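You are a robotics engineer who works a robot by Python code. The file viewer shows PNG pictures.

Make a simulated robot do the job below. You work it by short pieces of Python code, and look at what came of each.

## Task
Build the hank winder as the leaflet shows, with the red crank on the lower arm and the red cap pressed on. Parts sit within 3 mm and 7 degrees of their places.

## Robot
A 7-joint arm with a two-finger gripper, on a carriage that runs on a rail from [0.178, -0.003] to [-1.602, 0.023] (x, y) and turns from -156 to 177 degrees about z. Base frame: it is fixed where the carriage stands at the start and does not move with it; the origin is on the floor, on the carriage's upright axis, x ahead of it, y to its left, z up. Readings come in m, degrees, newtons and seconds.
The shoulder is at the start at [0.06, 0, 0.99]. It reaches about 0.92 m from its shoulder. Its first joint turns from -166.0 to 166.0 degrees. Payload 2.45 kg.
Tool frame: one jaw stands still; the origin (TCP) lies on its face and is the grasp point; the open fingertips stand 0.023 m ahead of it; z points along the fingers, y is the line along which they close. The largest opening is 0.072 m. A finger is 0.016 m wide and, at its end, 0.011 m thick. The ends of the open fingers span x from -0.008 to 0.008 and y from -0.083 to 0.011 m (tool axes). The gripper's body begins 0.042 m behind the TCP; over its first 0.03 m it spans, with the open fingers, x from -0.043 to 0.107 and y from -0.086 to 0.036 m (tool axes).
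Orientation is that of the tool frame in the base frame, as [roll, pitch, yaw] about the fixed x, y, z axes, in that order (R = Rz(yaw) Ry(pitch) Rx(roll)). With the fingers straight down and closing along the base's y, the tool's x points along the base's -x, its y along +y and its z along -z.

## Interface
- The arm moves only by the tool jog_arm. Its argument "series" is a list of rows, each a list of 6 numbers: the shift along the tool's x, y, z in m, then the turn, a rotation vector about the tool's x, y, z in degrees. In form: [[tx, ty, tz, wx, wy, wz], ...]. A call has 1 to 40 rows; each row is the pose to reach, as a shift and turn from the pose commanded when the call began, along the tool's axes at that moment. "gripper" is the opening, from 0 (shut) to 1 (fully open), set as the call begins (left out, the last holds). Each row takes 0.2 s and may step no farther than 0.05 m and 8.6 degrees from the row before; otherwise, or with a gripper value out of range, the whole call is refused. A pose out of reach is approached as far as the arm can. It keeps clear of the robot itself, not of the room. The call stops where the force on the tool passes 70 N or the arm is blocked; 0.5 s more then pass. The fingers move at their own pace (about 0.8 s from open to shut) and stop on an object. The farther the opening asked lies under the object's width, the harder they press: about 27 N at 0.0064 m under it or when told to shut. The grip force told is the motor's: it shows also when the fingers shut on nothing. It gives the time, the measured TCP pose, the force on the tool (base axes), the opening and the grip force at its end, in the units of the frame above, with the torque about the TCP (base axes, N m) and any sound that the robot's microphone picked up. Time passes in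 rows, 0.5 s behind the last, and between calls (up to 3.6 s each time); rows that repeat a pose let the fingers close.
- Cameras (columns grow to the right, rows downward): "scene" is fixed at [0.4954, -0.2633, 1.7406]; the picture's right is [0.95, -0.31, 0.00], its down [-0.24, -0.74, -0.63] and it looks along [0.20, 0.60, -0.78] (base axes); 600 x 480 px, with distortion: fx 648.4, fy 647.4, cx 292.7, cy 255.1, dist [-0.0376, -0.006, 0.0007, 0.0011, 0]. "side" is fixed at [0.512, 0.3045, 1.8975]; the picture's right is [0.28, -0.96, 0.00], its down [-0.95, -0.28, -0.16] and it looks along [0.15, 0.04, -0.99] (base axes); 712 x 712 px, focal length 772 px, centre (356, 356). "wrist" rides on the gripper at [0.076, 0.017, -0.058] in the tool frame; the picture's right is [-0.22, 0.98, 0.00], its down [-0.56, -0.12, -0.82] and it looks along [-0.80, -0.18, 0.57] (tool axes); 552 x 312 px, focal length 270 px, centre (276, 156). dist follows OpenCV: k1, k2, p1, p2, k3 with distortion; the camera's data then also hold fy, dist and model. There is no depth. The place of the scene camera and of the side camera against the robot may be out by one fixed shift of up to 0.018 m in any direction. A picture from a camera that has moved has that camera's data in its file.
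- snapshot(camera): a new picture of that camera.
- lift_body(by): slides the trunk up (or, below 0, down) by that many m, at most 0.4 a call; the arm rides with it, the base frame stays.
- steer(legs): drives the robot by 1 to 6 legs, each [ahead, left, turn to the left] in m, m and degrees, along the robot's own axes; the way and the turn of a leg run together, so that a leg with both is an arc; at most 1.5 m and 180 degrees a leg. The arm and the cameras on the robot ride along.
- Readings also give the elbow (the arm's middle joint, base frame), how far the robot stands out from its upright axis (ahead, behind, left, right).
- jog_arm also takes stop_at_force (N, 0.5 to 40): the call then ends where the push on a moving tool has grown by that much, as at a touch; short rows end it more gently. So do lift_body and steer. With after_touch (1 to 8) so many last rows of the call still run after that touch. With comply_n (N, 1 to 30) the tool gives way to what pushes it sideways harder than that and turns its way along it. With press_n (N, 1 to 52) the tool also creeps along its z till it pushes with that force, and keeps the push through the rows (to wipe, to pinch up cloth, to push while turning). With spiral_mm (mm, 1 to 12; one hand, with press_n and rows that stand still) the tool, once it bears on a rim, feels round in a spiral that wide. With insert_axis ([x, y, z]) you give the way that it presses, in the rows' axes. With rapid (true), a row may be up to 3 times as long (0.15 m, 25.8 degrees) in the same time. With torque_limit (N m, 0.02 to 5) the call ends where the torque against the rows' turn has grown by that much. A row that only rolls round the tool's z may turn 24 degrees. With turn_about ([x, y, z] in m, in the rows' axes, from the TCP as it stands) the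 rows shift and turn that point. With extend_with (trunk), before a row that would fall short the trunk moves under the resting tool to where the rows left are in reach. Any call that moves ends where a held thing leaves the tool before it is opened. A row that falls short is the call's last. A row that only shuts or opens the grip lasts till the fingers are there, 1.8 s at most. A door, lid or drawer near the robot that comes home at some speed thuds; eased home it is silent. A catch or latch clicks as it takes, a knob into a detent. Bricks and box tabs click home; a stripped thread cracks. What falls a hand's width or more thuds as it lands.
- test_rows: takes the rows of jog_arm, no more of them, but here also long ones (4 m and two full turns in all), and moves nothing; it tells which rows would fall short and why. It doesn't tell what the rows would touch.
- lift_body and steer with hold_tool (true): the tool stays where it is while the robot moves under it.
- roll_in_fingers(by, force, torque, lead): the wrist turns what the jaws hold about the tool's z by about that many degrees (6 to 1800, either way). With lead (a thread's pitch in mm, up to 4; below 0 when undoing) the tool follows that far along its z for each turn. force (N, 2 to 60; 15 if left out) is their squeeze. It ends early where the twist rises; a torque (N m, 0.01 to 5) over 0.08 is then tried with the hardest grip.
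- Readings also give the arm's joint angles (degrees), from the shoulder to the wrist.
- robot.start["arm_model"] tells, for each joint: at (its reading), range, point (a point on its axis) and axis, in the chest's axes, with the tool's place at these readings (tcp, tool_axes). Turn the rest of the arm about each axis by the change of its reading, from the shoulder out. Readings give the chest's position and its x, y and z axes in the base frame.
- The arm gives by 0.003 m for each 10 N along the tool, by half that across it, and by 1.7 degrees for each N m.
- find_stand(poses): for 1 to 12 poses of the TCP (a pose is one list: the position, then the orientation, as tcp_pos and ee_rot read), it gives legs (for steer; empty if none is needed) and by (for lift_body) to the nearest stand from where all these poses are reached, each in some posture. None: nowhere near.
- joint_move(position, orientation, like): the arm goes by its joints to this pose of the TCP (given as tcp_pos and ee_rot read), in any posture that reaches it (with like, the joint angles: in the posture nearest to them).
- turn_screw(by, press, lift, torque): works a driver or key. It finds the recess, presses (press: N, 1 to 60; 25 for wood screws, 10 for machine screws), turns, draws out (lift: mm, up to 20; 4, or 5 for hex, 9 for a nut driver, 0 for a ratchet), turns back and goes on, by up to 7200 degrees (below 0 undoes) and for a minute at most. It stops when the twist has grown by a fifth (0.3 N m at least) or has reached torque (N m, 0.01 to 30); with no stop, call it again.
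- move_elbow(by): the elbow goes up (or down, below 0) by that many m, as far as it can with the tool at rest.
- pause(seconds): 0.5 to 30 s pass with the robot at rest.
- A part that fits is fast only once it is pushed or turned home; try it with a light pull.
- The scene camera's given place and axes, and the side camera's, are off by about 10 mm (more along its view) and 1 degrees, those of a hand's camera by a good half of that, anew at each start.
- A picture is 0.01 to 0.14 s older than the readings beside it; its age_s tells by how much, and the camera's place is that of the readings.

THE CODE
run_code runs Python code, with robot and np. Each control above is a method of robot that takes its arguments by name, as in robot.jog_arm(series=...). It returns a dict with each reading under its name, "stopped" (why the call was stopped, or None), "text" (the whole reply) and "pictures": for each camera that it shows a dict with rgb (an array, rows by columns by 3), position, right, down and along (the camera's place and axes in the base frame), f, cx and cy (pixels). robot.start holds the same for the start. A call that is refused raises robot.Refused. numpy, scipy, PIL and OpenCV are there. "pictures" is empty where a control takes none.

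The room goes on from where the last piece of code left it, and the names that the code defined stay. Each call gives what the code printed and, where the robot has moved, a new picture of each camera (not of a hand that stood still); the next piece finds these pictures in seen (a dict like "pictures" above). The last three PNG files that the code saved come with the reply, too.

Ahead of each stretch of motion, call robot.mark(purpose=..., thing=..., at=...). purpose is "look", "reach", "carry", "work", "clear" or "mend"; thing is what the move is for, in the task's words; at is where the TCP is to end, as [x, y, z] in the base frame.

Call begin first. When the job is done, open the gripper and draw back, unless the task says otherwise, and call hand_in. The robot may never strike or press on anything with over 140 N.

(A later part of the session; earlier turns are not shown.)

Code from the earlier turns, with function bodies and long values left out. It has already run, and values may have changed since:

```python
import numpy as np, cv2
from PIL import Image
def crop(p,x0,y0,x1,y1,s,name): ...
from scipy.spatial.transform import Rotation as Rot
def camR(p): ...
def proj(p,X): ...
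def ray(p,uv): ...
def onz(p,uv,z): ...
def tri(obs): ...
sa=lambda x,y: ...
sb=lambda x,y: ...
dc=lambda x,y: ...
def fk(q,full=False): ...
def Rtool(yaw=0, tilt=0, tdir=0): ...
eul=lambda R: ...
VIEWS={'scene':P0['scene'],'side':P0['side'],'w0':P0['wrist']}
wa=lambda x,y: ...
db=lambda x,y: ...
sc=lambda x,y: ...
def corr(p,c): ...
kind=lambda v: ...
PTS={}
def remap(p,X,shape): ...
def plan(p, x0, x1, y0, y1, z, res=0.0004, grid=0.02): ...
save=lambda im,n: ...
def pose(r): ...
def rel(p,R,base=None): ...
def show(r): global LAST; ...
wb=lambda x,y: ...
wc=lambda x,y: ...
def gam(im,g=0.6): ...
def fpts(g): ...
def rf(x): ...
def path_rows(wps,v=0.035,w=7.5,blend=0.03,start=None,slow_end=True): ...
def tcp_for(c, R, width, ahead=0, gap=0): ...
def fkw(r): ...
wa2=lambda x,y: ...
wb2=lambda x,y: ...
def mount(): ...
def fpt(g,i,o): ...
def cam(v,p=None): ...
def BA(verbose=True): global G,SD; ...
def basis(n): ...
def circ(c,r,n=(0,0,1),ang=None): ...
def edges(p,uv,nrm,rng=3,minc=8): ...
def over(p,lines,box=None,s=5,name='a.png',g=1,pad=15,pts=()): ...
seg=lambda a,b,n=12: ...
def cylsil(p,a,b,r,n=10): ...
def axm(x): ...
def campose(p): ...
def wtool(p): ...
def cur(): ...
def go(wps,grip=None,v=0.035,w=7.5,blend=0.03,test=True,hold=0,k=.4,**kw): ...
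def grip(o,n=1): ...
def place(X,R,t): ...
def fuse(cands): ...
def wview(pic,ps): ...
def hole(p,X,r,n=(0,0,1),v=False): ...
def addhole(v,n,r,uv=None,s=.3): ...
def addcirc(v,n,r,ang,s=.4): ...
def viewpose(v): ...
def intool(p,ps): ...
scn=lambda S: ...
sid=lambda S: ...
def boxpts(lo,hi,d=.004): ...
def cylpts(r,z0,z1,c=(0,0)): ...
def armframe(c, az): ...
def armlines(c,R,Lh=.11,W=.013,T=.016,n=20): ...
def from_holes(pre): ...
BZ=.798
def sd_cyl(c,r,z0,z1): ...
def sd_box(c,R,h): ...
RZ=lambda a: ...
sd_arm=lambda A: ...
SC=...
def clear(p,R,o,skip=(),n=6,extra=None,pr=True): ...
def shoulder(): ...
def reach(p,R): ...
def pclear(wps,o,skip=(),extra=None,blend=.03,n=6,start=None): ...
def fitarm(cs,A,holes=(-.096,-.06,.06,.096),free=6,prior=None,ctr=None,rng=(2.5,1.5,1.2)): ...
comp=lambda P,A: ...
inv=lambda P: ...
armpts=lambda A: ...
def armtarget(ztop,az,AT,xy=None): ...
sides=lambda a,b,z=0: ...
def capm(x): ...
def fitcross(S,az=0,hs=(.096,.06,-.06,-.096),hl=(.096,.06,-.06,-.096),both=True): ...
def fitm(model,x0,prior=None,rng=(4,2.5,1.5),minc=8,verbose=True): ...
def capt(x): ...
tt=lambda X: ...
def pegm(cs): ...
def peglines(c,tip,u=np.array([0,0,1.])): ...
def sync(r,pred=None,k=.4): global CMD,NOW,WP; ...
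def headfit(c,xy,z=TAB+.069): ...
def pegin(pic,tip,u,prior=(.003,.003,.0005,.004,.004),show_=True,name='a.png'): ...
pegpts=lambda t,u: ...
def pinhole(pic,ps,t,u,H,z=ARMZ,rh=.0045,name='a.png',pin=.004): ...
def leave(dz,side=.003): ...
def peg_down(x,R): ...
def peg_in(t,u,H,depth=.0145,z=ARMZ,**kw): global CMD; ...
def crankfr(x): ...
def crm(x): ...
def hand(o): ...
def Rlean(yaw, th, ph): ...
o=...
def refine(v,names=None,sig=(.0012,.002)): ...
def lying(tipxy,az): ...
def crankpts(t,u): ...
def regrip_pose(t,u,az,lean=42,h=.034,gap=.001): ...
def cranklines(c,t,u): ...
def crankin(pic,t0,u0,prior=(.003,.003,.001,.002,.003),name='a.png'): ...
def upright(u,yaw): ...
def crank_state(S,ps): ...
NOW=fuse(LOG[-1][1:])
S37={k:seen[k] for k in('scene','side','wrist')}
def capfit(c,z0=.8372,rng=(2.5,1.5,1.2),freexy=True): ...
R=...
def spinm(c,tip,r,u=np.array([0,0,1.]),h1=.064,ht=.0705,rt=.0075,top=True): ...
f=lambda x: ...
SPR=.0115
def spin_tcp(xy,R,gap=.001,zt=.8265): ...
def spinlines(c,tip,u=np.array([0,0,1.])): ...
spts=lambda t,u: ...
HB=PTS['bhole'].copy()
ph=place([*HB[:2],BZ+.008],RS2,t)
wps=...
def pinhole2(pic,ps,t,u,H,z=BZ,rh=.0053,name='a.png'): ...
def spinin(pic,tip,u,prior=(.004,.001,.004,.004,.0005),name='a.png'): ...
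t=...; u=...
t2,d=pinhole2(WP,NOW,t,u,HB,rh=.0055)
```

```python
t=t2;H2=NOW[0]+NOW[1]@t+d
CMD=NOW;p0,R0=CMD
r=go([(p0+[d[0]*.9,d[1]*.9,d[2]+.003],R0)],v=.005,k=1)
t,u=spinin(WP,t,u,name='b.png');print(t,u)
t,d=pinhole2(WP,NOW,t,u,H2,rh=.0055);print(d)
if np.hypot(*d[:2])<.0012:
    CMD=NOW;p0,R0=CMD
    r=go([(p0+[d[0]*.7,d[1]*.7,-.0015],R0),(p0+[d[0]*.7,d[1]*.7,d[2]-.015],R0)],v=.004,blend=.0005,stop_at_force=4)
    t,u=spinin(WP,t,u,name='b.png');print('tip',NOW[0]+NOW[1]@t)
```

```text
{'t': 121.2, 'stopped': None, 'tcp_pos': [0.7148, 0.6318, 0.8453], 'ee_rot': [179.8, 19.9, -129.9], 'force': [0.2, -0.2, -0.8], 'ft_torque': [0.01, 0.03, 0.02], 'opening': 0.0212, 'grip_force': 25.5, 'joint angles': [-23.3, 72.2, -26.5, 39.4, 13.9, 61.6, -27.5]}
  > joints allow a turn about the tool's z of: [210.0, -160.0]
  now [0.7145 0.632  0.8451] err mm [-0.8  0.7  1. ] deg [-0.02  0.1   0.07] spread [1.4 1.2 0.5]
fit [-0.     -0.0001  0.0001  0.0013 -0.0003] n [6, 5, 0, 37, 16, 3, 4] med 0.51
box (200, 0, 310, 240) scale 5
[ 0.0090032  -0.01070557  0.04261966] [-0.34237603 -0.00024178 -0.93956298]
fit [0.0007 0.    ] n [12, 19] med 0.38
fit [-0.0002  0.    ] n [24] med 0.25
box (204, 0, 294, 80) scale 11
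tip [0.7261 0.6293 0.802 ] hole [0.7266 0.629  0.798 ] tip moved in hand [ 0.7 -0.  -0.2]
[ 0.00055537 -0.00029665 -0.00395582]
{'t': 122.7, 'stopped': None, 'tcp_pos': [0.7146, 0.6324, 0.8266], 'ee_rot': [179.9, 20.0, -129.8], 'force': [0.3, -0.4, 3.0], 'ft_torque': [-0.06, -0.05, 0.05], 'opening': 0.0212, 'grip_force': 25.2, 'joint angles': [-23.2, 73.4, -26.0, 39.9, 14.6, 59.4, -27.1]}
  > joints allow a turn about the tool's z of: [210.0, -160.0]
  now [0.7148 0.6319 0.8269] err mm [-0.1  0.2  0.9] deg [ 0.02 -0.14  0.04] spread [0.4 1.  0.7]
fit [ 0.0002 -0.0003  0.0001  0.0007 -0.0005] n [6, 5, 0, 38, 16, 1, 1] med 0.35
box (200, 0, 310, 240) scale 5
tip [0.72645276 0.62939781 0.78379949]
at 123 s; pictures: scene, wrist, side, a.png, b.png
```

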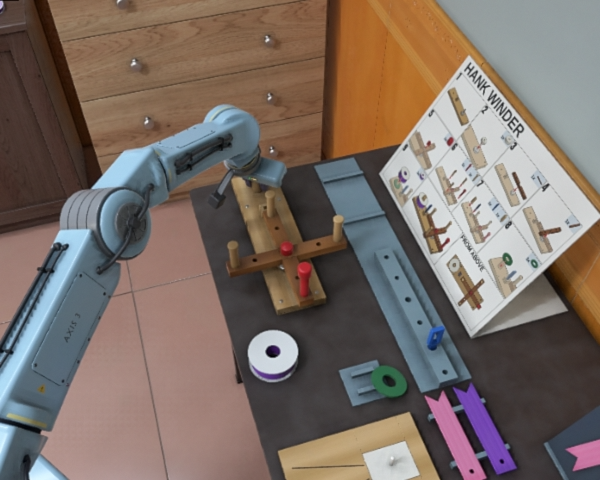

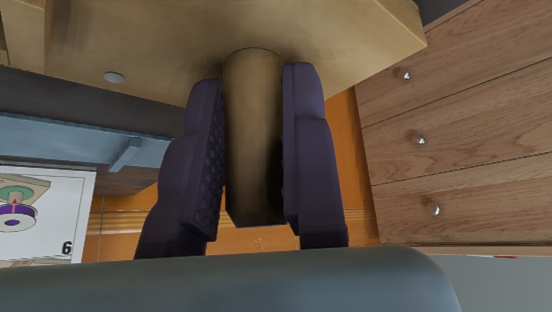

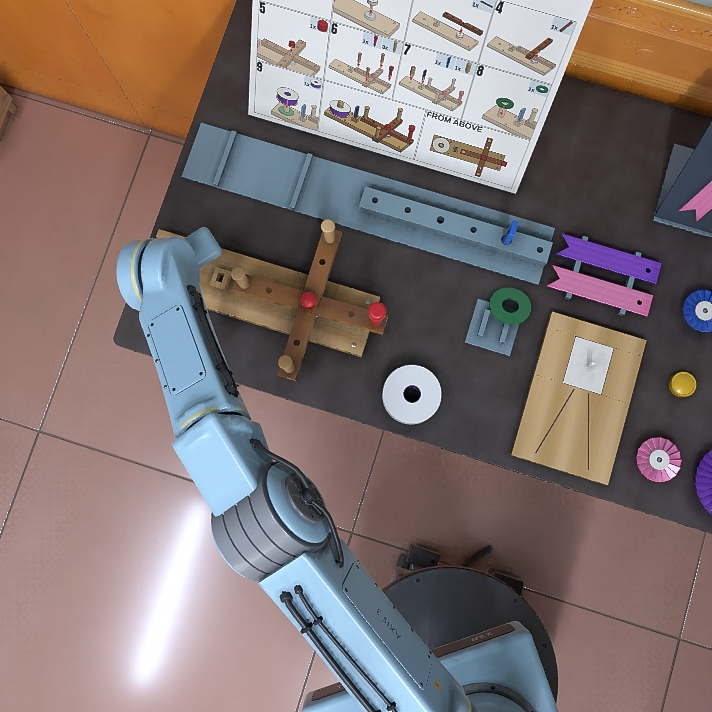

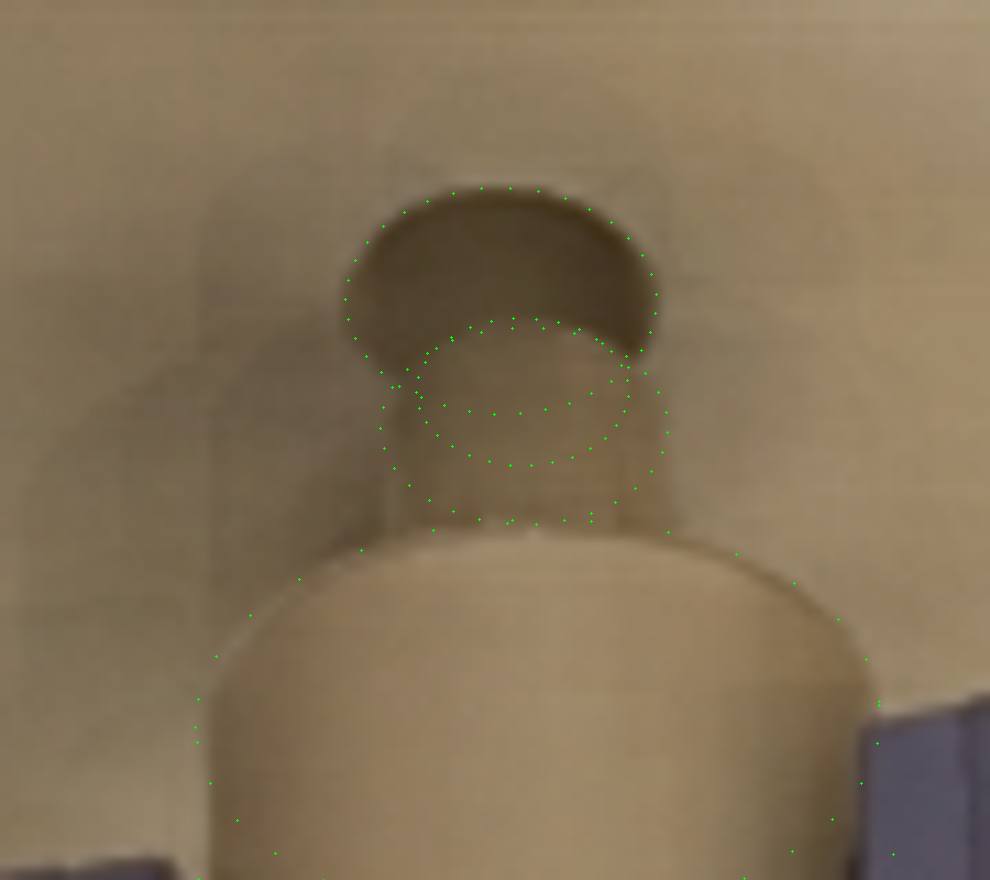

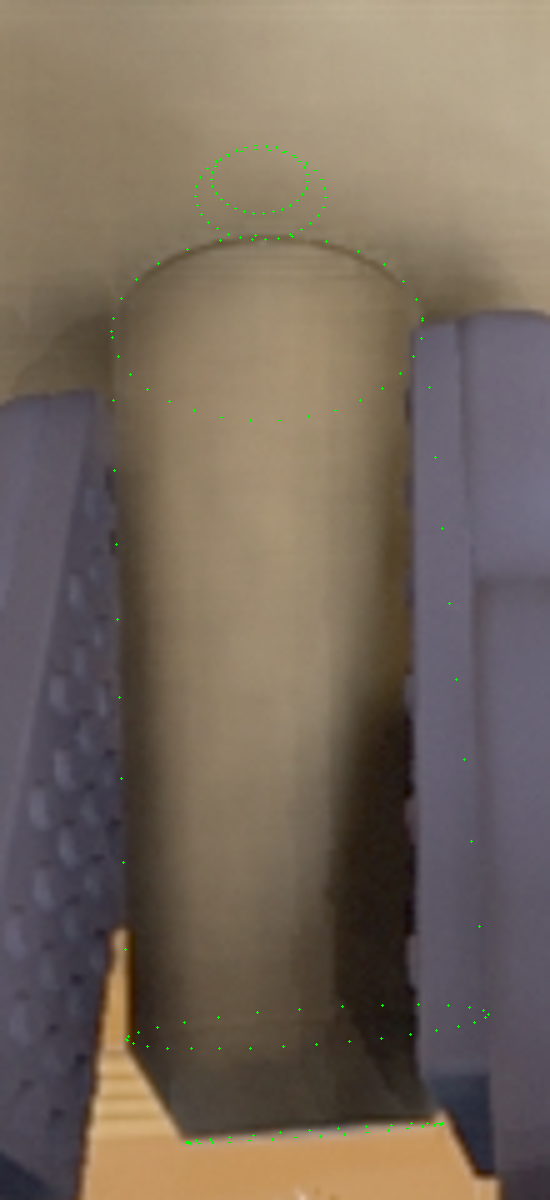

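```python
SPN=np.array([.7266,.6291]);SC['spin']=sd_cyl(SPN,.0115,BZ,.8555)
G0=np.array([.901,.182,.83])
ims=[]
for k in VIEWS:
    c_=cam(k);dd=G0-c_['position'];q=proj(c_,G0)[0];Hh,W=c_['rgb'].shape[:2]
    if dd@c_['along']>0 and 0<q[0]<W and 0<q[1]<Hh:
        D=dd@c_['along'];h=int(c_['f']*.045/D)+3;print(k,q.round(0),round(D,3),'az %.0f el %.0f'%(np.degrees(np.arctan2(dd[1],dd[0])),np.degrees(np.arcsin(-dd[2]/np.linalg.norm(dd)))))
        im=np.pad(c_['rgb'],((200,200),(200,200),(0,0)))[int(q[1])+200-h:int(q[1])+200+h,int(q[0])+200-h:int(q[0])+200+h]
        im=np.array(Image.fromarray(gam(im,.75)).resize((400,400),Image.BICUBIC));cv2.putText(im,k,(3,15),0,.6,(255,255,0),1);ims.append(im)
while len(ims)%4: ims.append(ims[0]*0)
save(np.vstack([np.hstack(ims[i:i+4]) for i in range(0,len(ims),4)]),'a.png')
c_=cam('w23');q=proj(c_,PTS['sock'])[0];print(q);crop(gam(c_['rgb'],.8),int(q[0])-60,max(0,int(q[1])-50),int(q[0])+60,int(q[1])+50,8,'b.png')
crop(seen['side'],320,50,500,185,7,'c.png')
```

```text
scene [435. 338.] 1.057 az 50 el 57
side [510. 234.] 1.091 az -16 el 70
w0 [498. 153.] 0.55 az 33 el 27
w1 [259. 119.] 0.469 az 18 el 43
w2 [192. 218.] 0.326 az 4 el 21
w4 [173. 306.] 0.26 az 4 el 6
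w14 [142. 147.] 0.406 az -36 el 7
[387.23163309  16.00755368]
at 123 s; pictures: a.png, b.png, c.png
```

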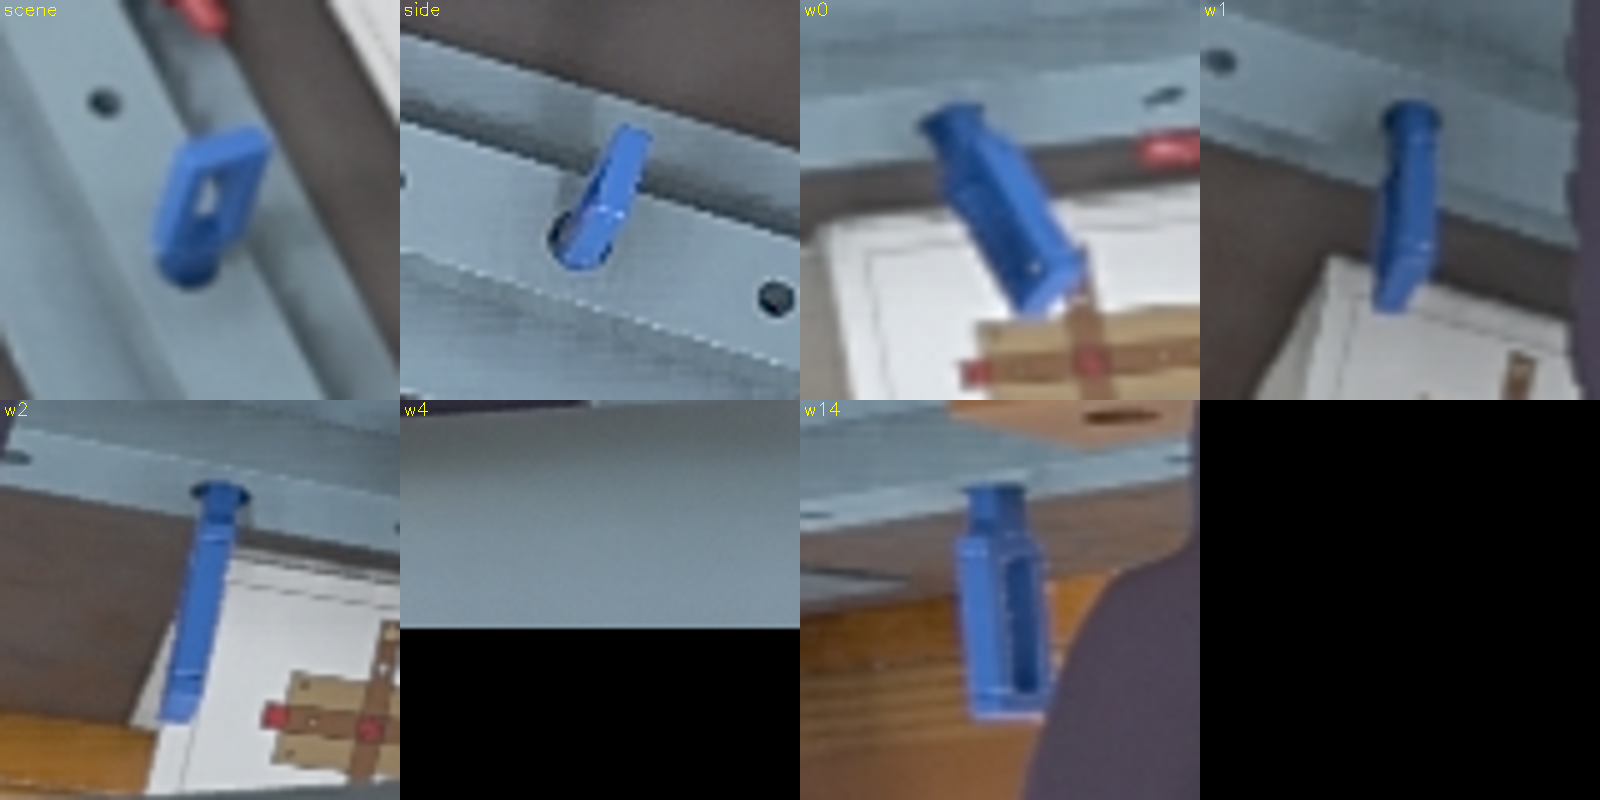

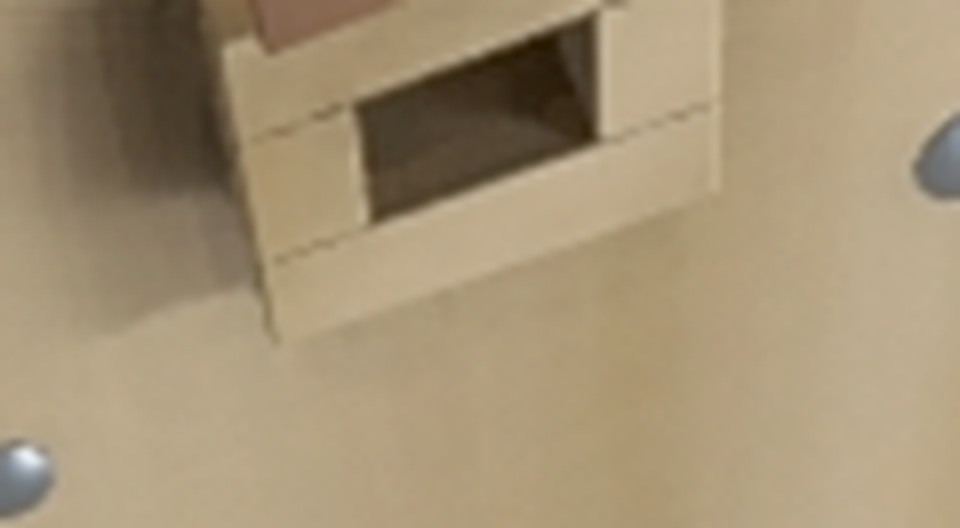

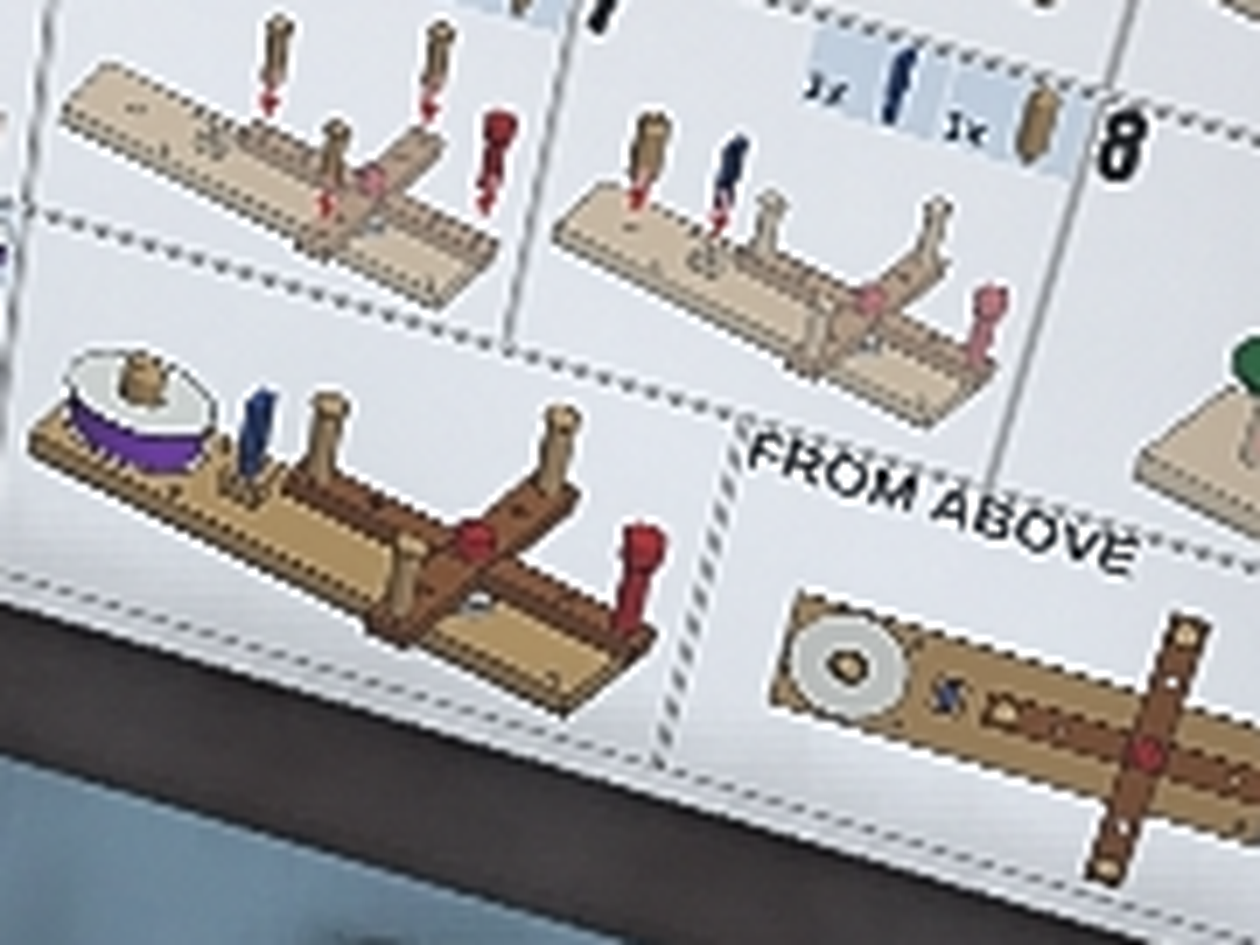

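```python
def gframe(x): return np.array(x[:3]),Rot.from_rotvec(np.array(x[3:6])*10).as_matrix()   # origin: top centre
def boxsil(c,o,R,lo,hi,n=8,skip=()):
    # silhouette edges of a box
    lo=np.array(lo);hi=np.array(hi);e=R.T@(c['position']-o);out=[]
    vis={(a,s):(e[a]>hi[a] if s else e[a]<lo[a]) for a in range(3) for s in(0,1)}
    for a in range(3):
        b,d=[i for i in range(3) if i!=a]
        for sb in(0,1):
            for sd in(0,1):
                if vis[b,sb]!=vis[d,sd] and (b,sb) not in skip and (d,sd) not in skip:
                    p=np.zeros(3);p[b]=(lo,hi)[sb][b];p[d]=(lo,hi)[sd][d];q=p.copy();L=hi[a]-lo[a];p[a]=lo[a]+.12*L;q[a]=hi[a]-.12*L
                    out.append(seg(o+R@p,o+R@q,max(3,int(L/.003))))
    return out
def boxlines(o,R,lo,hi,st=.001):
    out=[]
    for a in range(3):
        b,d=[i for i in range(3) if i!=a]
        for sb in(0,1):
            for sd in(0,1):
                p=np.zeros(3);p[b]=(lo,hi)[sb][b];p[d]=(lo,hi)[sd][d];q=p.copy();p[a]=lo[a];q[a]=hi[a];out.append(seg(o+R@p,o+R@q,max(3,int((hi[a]-lo[a])/st))))
    return out
gv=[scn(S37),sid(S37),cam('w1'),cam('w2'),cam('w14'),cam('w0')]
def gm(x):
    o,R=gframe(x);return [(c_,l) for c_ in gv[:5] for l in boxsil(c_,o,R,[-x[6],-x[7],-x[8]],[x[6],x[7],0],skip=((2,0),))]
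xg=fitm(gm,[.901,.182,.855,0,0,0,.011,.0035,.042],prior=[.003,.003,.003,.006,.006,.015,.002,.001,.0001],rng=(3,2,1.2),minc=6)
o,R=gframe(xg);print(o,eul(R))
ims=[]
for c_ in gv:
    L=boxlines(o,R,[-xg[6],-xg[7],-xg[8]],[xg[6],xg[7],0],.002)+boxlines(o,R,[-.006,-.0035,-.072],[.006,.0035,-xg[8]],.003)
    q=proj(c_,o-[0,0,.03])[0].astype(int);h=int(c_['f']*.045/((o-c_['position'])@c_['along']))+3
    im=over(c_,L,box=(q[0]-h,q[1]-h,q[0]+h,q[1]+h),s=500/(2*h),g=.75,name=None);ims.append(cv2.resize(im,(500,500)))
save(np.vstack([np.hstack(ims[:3]),np.hstack(ims[3:])]),'a.png')
```

```text
Traceback (most recent call last):
  File "code111", line 26, in <module>
    xg=fitm(gm,[.901,.182,.855,0,0,0,.011,.0035,.042],prior=[.003,.003,.003,.006,.006,.015,.002,.001,.0001],rng=(3,2,1.2),minc=6)
  File "code51", line 13, in fitm
    s=least_squares(f,x,x_scale=.001);x=s.x
  File "code51", line 10, in f
    r=np.concatenate([((proj(p,X)-e)*n).sum(1)[ok]/.4 for (p,X),(e,n,ok) in zip(model(x),E)])
                        ~~~~~~~~~^~
ValueError: operands could not be broadcast together with shapes (13,2) (14,2)
at 123 s; pictures: none, as the robot has not moved
```

```python
def gfit(views,x0,prior,rng=(3,2,1.2),extra=None):
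    o,R=gframe(x0);D0=np.array(x0[6:9])
    E=[(c_,((l-o)@R)/D0) for c_ in views for l in boxsil(c_,o,R,[-x0[6],-x0[7],-x0[8]],[x0[6],x0[7],0],skip=((2,0),))]
    def m(x):
        o,R=gframe(x);return [(c_,o+(l*x[6:9])@R.T) for c_,l in E]+(extra(x) if extra else [])
    return fitm(m,x0,prior=prior,rng=rng,minc=6)
xg=np.array([.901,.182,.855,0,0,0,.011,.0035,.042])
for i in range(2): xg=gfit(gv[:5],xg,[.003,.003,.003,.006,.006,.015,.002,.001,.0001])
o,R=gframe(xg);print(o,eul(R))
def gshow(views,xg,name='a.png'):
  o,R=gframe(xg);ims=[]
  for c_ in views:
    L=boxlines(o,R,[-xg[6],-xg[7],-xg[8]],[xg[6],xg[7],0],.002)+boxlines(o,R,[-.006,-.0035,-.072],[.006,.0035,-xg[8]],.003)
    q=proj(c_,o-[0,0,.03])[0].astype(int);h=int(c_['f']*.045/((o-c_['position'])@c_['along']))+3
    im=over(c_,L,box=(max(0,q[0]-h),max(0,q[1]-h),q[0]+h,q[1]+h),s=500/(2*h),g=.75,name=None);ims.append(cv2.resize(im,(500,500)))
  while len(ims)%3: ims.append(ims[0]*0)
  save(np.vstack([np.hstack(ims[i:i+3]) for i in range(0,len(ims),3)]),name)
gshow(gv,xg)
```

```text
fit [ 0.9017  0.182   0.8563  0.0007 -0.0005 -0.0022  0.0107  0.0037  0.042 ] n [7, 3, 14, 14, 7, 3, 13, 10, 7, 3, 14, 11, 7, 3, 14, 12, 7, 2, 14, 13] med 0.31
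fit [ 0.9017  0.182   0.8563  0.0007 -0.0005 -0.0022  0.0107  0.0037  0.042 ] n [7, 3, 14, 14, 7, 3, 13, 10, 7, 3, 14, 11, 7, 3, 14, 12, 7, 2, 14, 13] med 0.29
[0.90166677 0.18200067 0.85628367] [0.38483985151414885, -0.30329298568978097, -1.2546678678040526]
box (403, 307, 465, 369) scale 8.06
box (475, 199, 545, 269) scale 7.14
box (229, 88, 287, 146) scale 8.62
box (151, 174, 233, 256) scale 6.1
box (110, 112, 174, 176) scale 7.81
box (472, 126, 522, 176) scale 10.0
at 123 s; pictures: a.png
```

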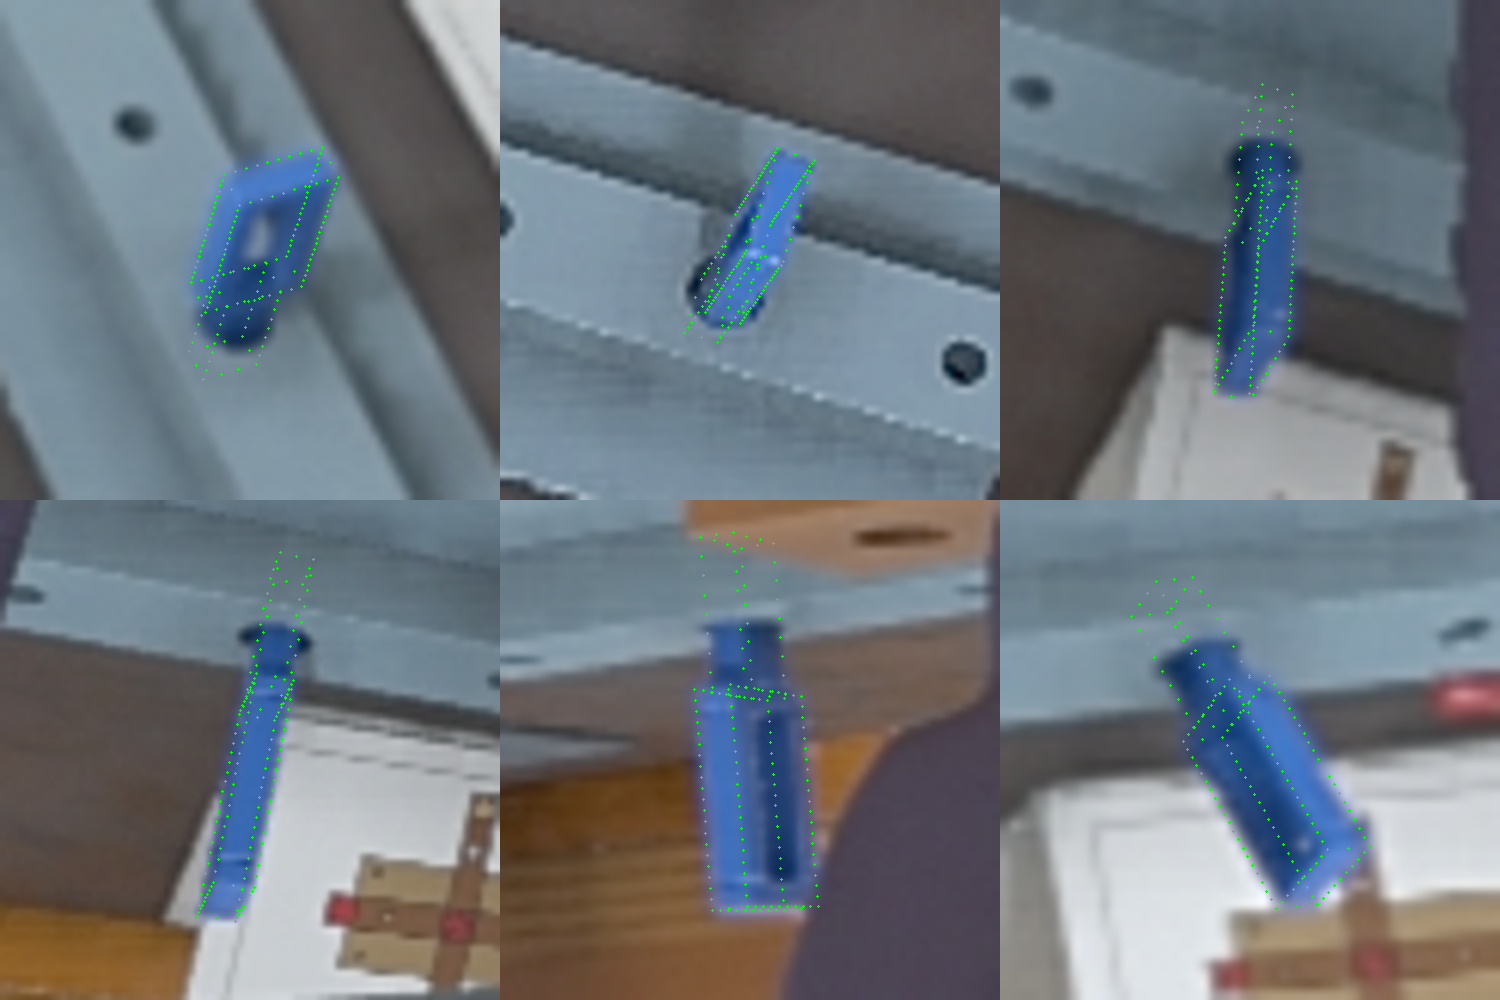

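```python
RG=Rtool(-1,5,-1)
def guide_tcp(o,R,gap=.001): 
    h=R[:,0]*[1,1,0];h/=np.linalg.norm(h);return o-[0,0,.008]+R[:,1]*(.0037+gap)+h*.002
pg=guide_tcp(o,RG);print(pg);clear(pg,RG,.022,skip=('guide',))
tg=RG.T@(o-[0,0,.072]-pg);print(tg,PTS['sock'])
pp=place([*PTS['sock'][:2],BZ],RG,tg);print(pp);clear(pp,RG,.013);print([round(reach(pp+[0,0,d],RG),4) for d in(.02,.04,.06)])
hv=pg+RG[:,1]*.003+[0,0,.052]
wps=leave(.066)+[(np.array([.745,.55,.95]),Rtool(40,15,40)),(np.array([.84,.33,.955]),Rtool(10,8,10)),(hv+[0,.01,.025],RG),(hv,RG)]
pclear(wps,.034,blend=.025,n=8)
print(robot.test_rows(series=[rel(pp+[0,0,.05],RG,CMD),rel(pp+[0,0,.02],RG,CMD),rel(pp,RG,CMD)])['text'])
```

```text
[0.8997491  0.18673486 0.84828367]
  reach 0.6791 [(23.4, 'fix', 'rack'), (23.4, 'mov', 'rack'), (42.7, 'fix', 'tray'), (42.7, 'mov', 'tray'), (44.4, 'fix', 'table'), (44.4, 'mov', 'table')]
[ 0.00358558 -0.0047      0.06393077] [0.72620634 0.56037888 0.81364997]
[0.72428867 0.56511307 0.862     ]
  reach 0.7229 [(7.2, 'mov', 'peg1'), (8.1, 'mov', 'lo'), (11.6, 'block', 'peg1'), (24.4, 'fix', 'sock'), (24.4, 'mov', 'sock'), (30.8, 'fix', 'lo')]
[0.7246, 0.7269, 0.7297]
  path: reach 0.7156 [(1.5, 'fix', 'spin'), (7.6, 'fix', 'board'), (7.6, 'mov', 'board'), (8.7, 'mov', 'spin'), (16.1, 'block', 'spin'), (21.7, 'fix', 'guide'), (22.7, 'block', 'peg1'), (25.4, 'mov', 'table')]
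every row is in reach
at 123 s; pictures: scene, wrist, side
```

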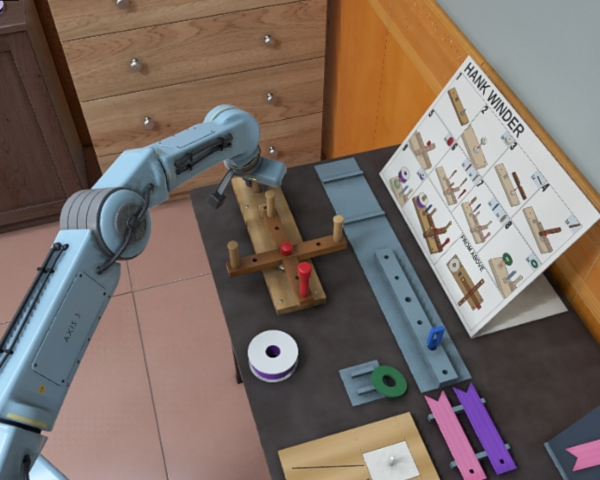

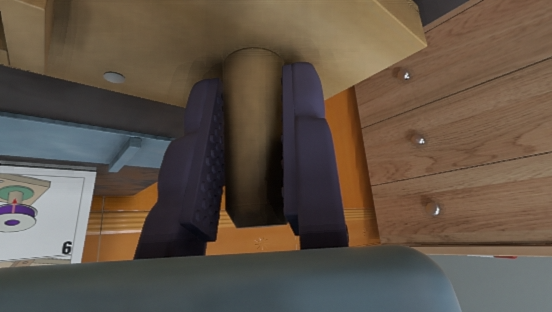

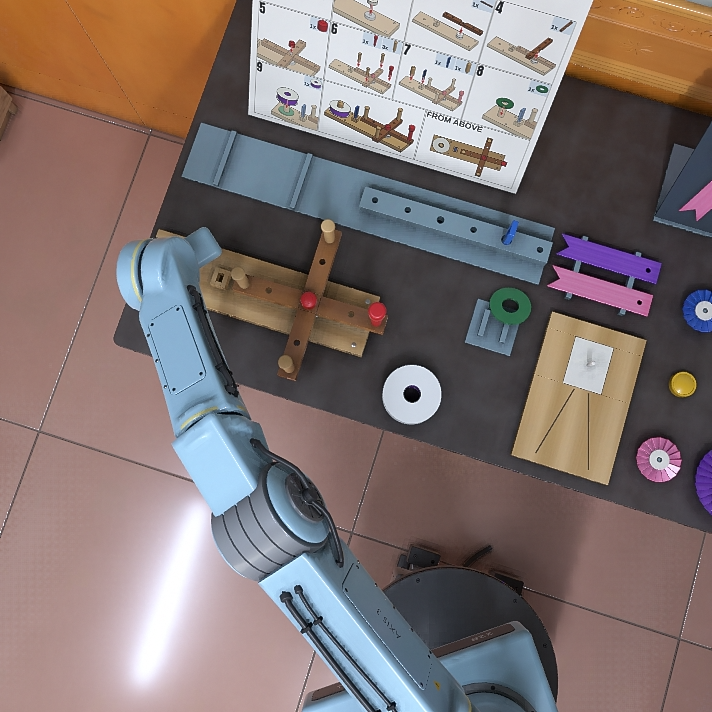

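```python
robot.mark(purpose='clear',thing='spindle',at=(CMD[0]+[0,0,.066]).tolist())
grip(.033)
wps=leave(.07)+[(np.array([.745,.55,.955]),Rtool(40,15,40)),(np.array([.84,.33,.955]),Rtool(10,8,10)),(hv+[0,.01,.025],RG),(hv,RG)]
robot.mark(purpose='reach',thing='blue guide',at=pg.tolist())
r=go(wps,blend=.02,v=.04)
VIEWS['w41']=wview(WP,NOW)
S41={k:robot.snapshot(camera=k)['pictures'][k] for k in('scene','side')}
gshow([cam('w41')],xg,'b.png');crop(S41['side'],130,210,270,320,7,'c.png')
```

```text
{'t': 123.3, 'stopped': None, 'tcp_pos': [0.7145, 0.6321, 0.8248], 'ee_rot': [179.9, 20.0, -129.8], 'force': [-0.7, 0.2, 0.2], 'ft_torque': [0.01, 0.01, 0.0], 'opening': 0.0334, 'grip_force': 0.0, 'joint angles': [-23.2, 73.5, -25.9, 40.0, 14.7, 59.1, -27.1]}
  > mean force: [-0.02, 0.41, 1.67]
  > joints allow a turn about the tool's z of: [210.0, -160.0]
  now [0.7148 0.632  0.825 ] err mm [-0.   0.2 -1.8] deg [ 0.04 -0.06  0.03] spread [0.7 0.9 1.1]
{'t': 126.9, 'stopped': None, 'tcp_pos': [0.8961, 0.1886, 0.8996], 'ee_rot': [179.8, 5.0, 179.1], 'force': [0.6, -0.1, -0.2], 'ft_torque': [0.01, -0.05, -0.01], 'opening': 0.0334, 'grip_force': 0.1, 'joint angles': [6.7, 62.1, -38.2, 56.1, 13.5, 78.7, -25.7]}
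  > joints allow a turn about the tool's z of: [230.0, -170.0]
  now [0.8976 0.1891 0.8999] err mm [-2.4 -1.2 -0.6] deg [ 0.27 -0.03  0.02] spread [1.6 2.6 0.7]
box (156, 0, 376, 121) scale 2.27
at 127 s; pictures: scene, wrist, side, b.png, c.png
```

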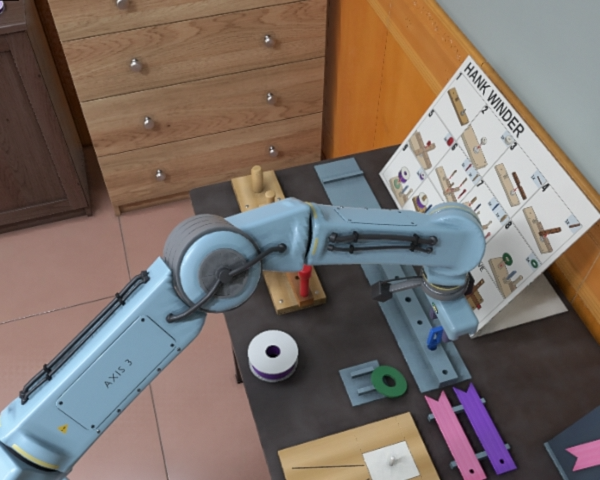

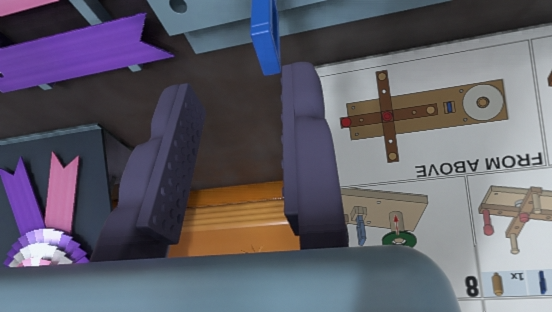

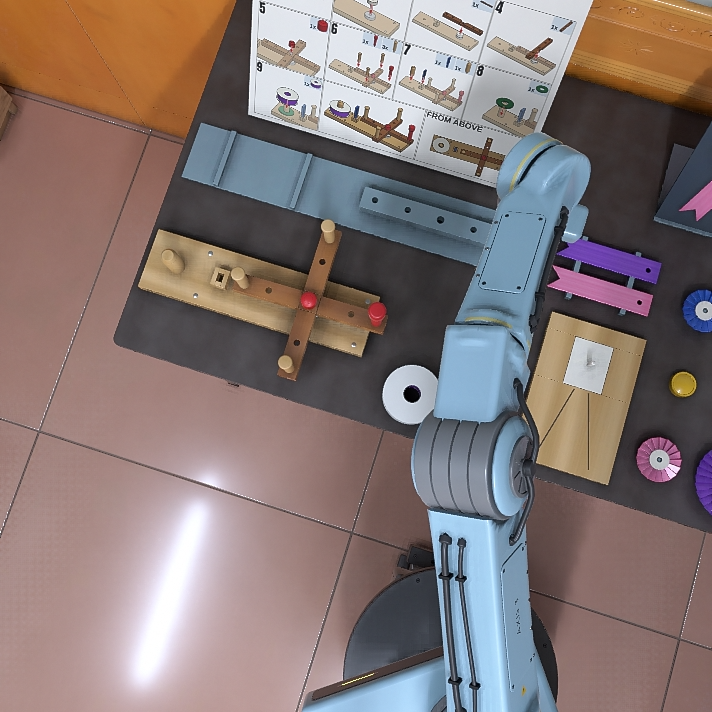

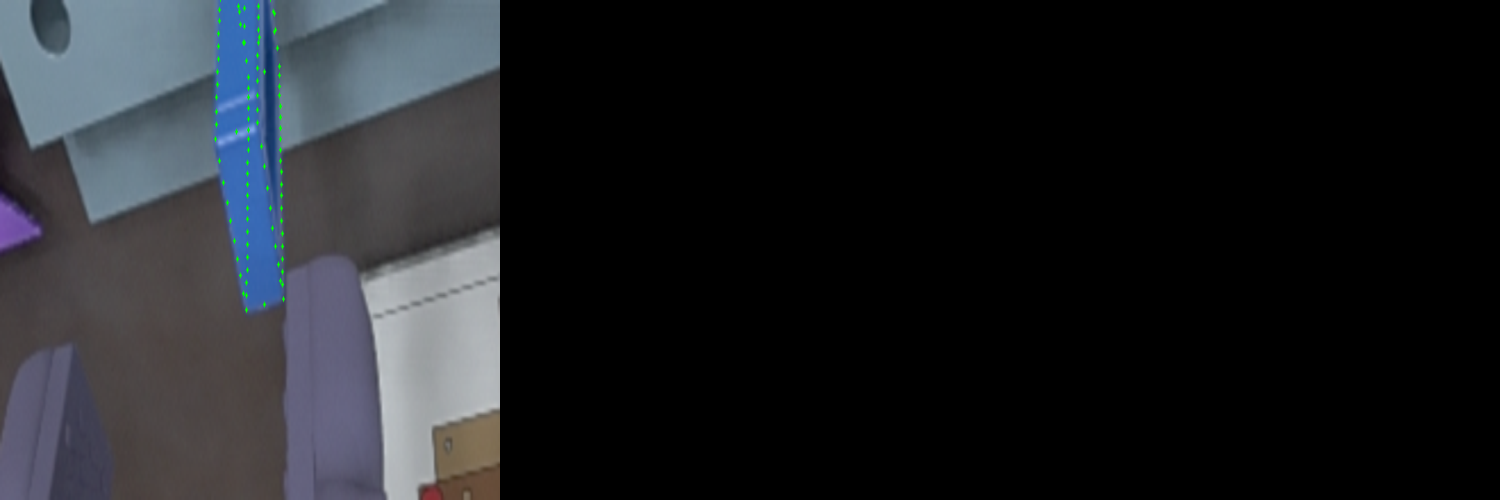

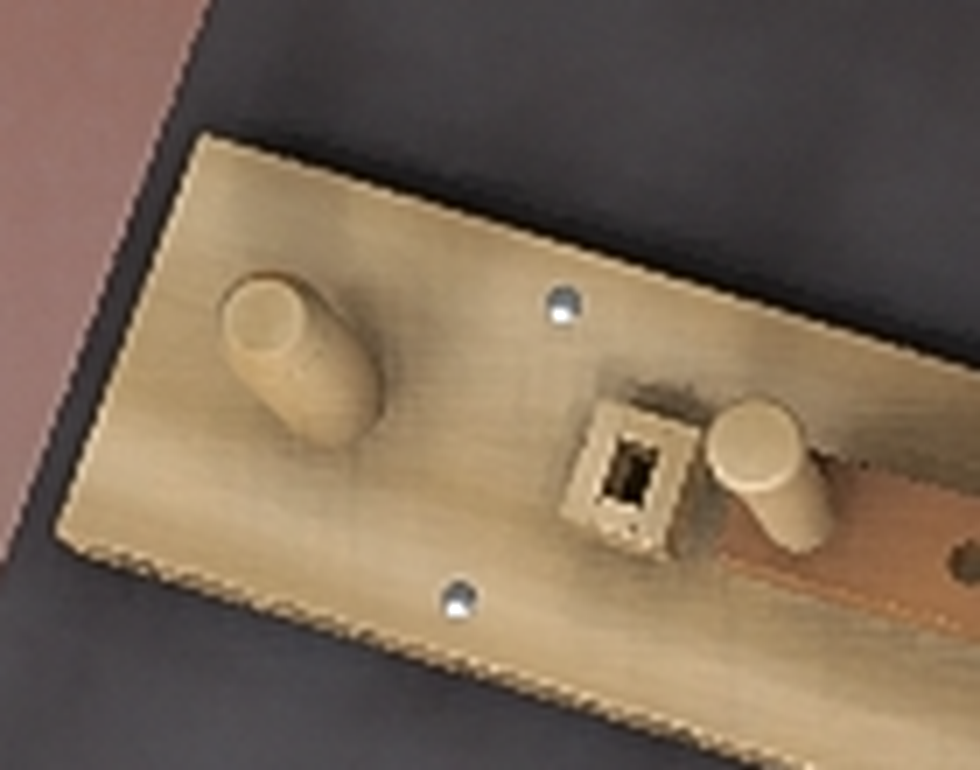

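```python
crop(WP,330,50,552,290,5,'a.png')
xg2=xg.copy()
for i in range(2): xg2=gfit(gv[:5]+[cam('w41')]*2,xg2,[.003,.003,.003,.006,.006,.015,.002,.001,.0001])
o,R=gframe(xg2);print(o,eul(R))
c=cam('w41');over(c,boxlines(o,R,[-xg2[6],-xg2[7],-xg2[8]],[xg2[6],xg2[7],0],.002),box=(230,0,300,90),s=11,g=.8,name='b.png');
```

```text
fit [ 0.9017  0.1819  0.8569  0.0004 -0.0001 -0.0015  0.0106  0.0038  0.042 ] n [7, 3, 14, 14, 7, 3, 13, 10, 7, 3, 14, 11, 7, 3, 14, 11, 7, 3, 14, 13, 7, 3, 8, 14, 7, 3, 8, 14] med 0.38
fit [ 0.9017  0.1819  0.8569  0.0003 -0.0002 -0.0014  0.0106  0.0038  0.042 ] n [7, 3, 14, 14, 7, 3, 12, 10, 7, 3, 14, 11, 7, 3, 14, 12, 7, 2, 14, 13, 7, 3, 8, 14, 7, 3, 8, 14] med 0.38
[0.90169381 0.18193444 0.85693171] [0.19832373548318943, -0.12433381479807437, -0.8112344394660204]
box (230, 0, 300, 90) scale 11
at 127 s; pictures: a.png, b.png
```

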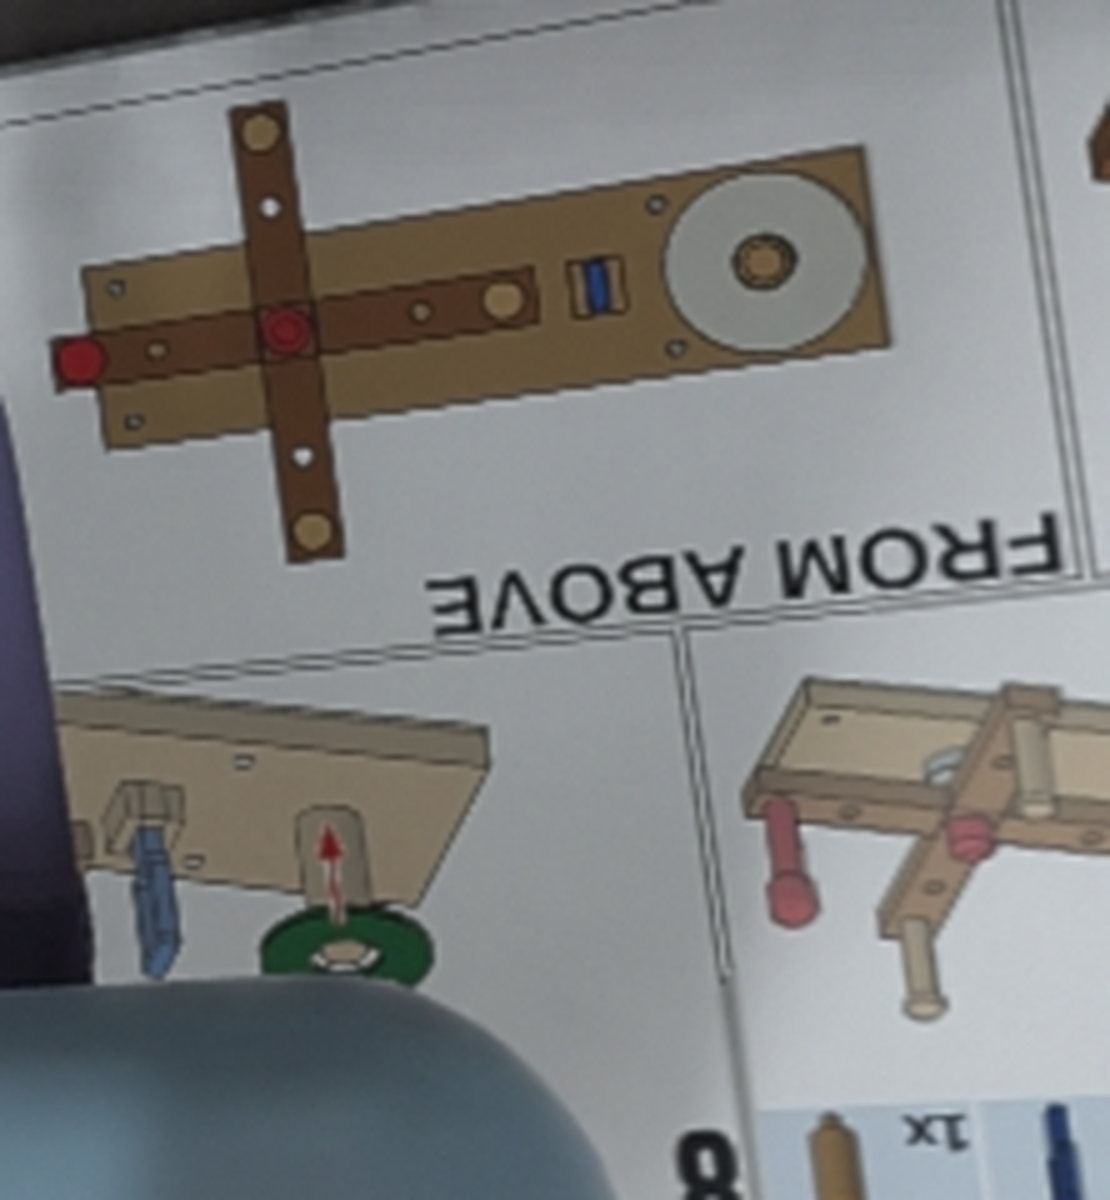

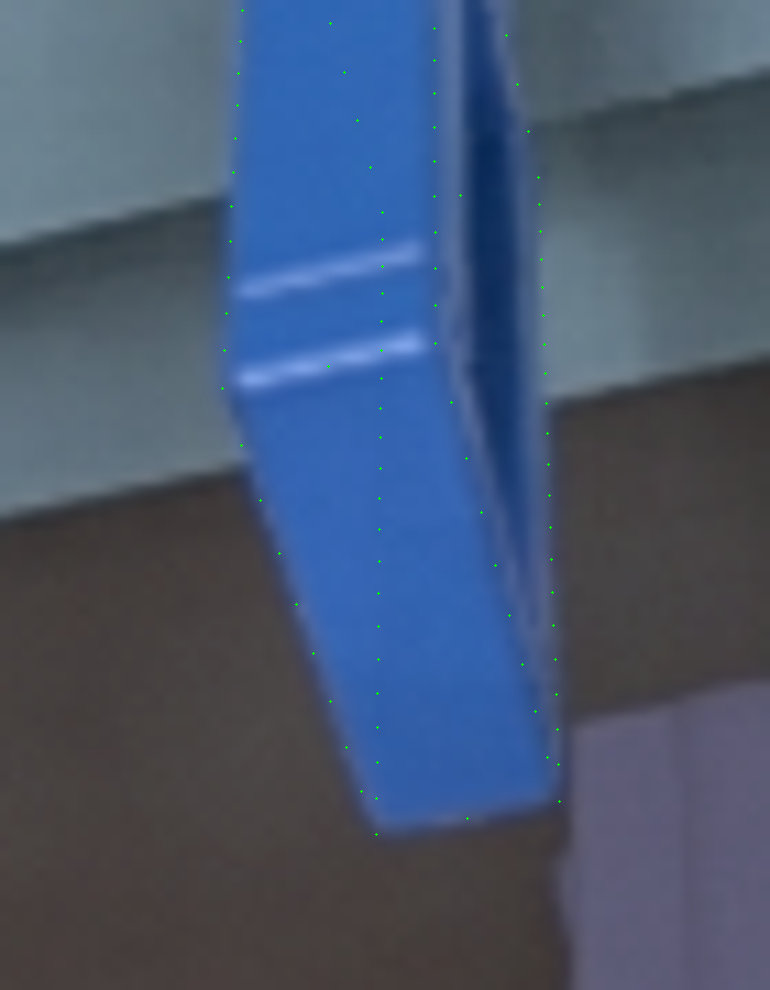

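```python
pg=guide_tcp(o,RG,gap=.0008)
r=go([(pg+RG[:,1]*.0025+[0,0,.036],RG),(pg+RG[:,1]*.0025+[0,0,.003],RG),(pg,RG)],grip=.02,v=.016,blend=.002)
VIEWS['w42']=wview(WP,NOW);c=cam('w42')
def glines(o,R,D=None,L=.072):
    D=xg2[6:9] if D is None else D
    return boxlines(o,R,[-D[0],-D[1],-D[2]],[D[0],D[1],0],.002)+boxlines(o,R,[-.006,-.0035,-L],[.006,.0035,-D[2]],.002)
over(c,glines(o,R),box=(220,0,330,200),s=6,g=.7,name='a.png');ti=inv(NOW);print(ti[0]+ti[1]@o)
```

```text
{'t': 128.3, 'stopped': None, 'tcp_pos': [0.8995, 0.186, 0.8485], 'ee_rot': [179.8, 5.0, 179.1], 'force': [-0.1, 0.1, 0.8], 'ft_torque': [-0.01, 0.01, 0.01], 'opening': 0.0205, 'grip_force': 0.1, 'joint angles': [7.4, 65.7, -36.4, 57.4, 16.6, 72.6, -24.7]}
  > joints allow a turn about the tool's z of: [230.0, -180.0]
  now [0.8999 0.1862 0.8482] err mm [ 0.2 -0.5 -1. ] deg [0.25 0.01 0.03] spread [1.8 2.5 0.8]
box (220, 0, 330, 200) scale 6
[-0.00262082 -0.0042188  -0.00858798]
at 128 s; pictures: scene, wrist, side, a.png
```

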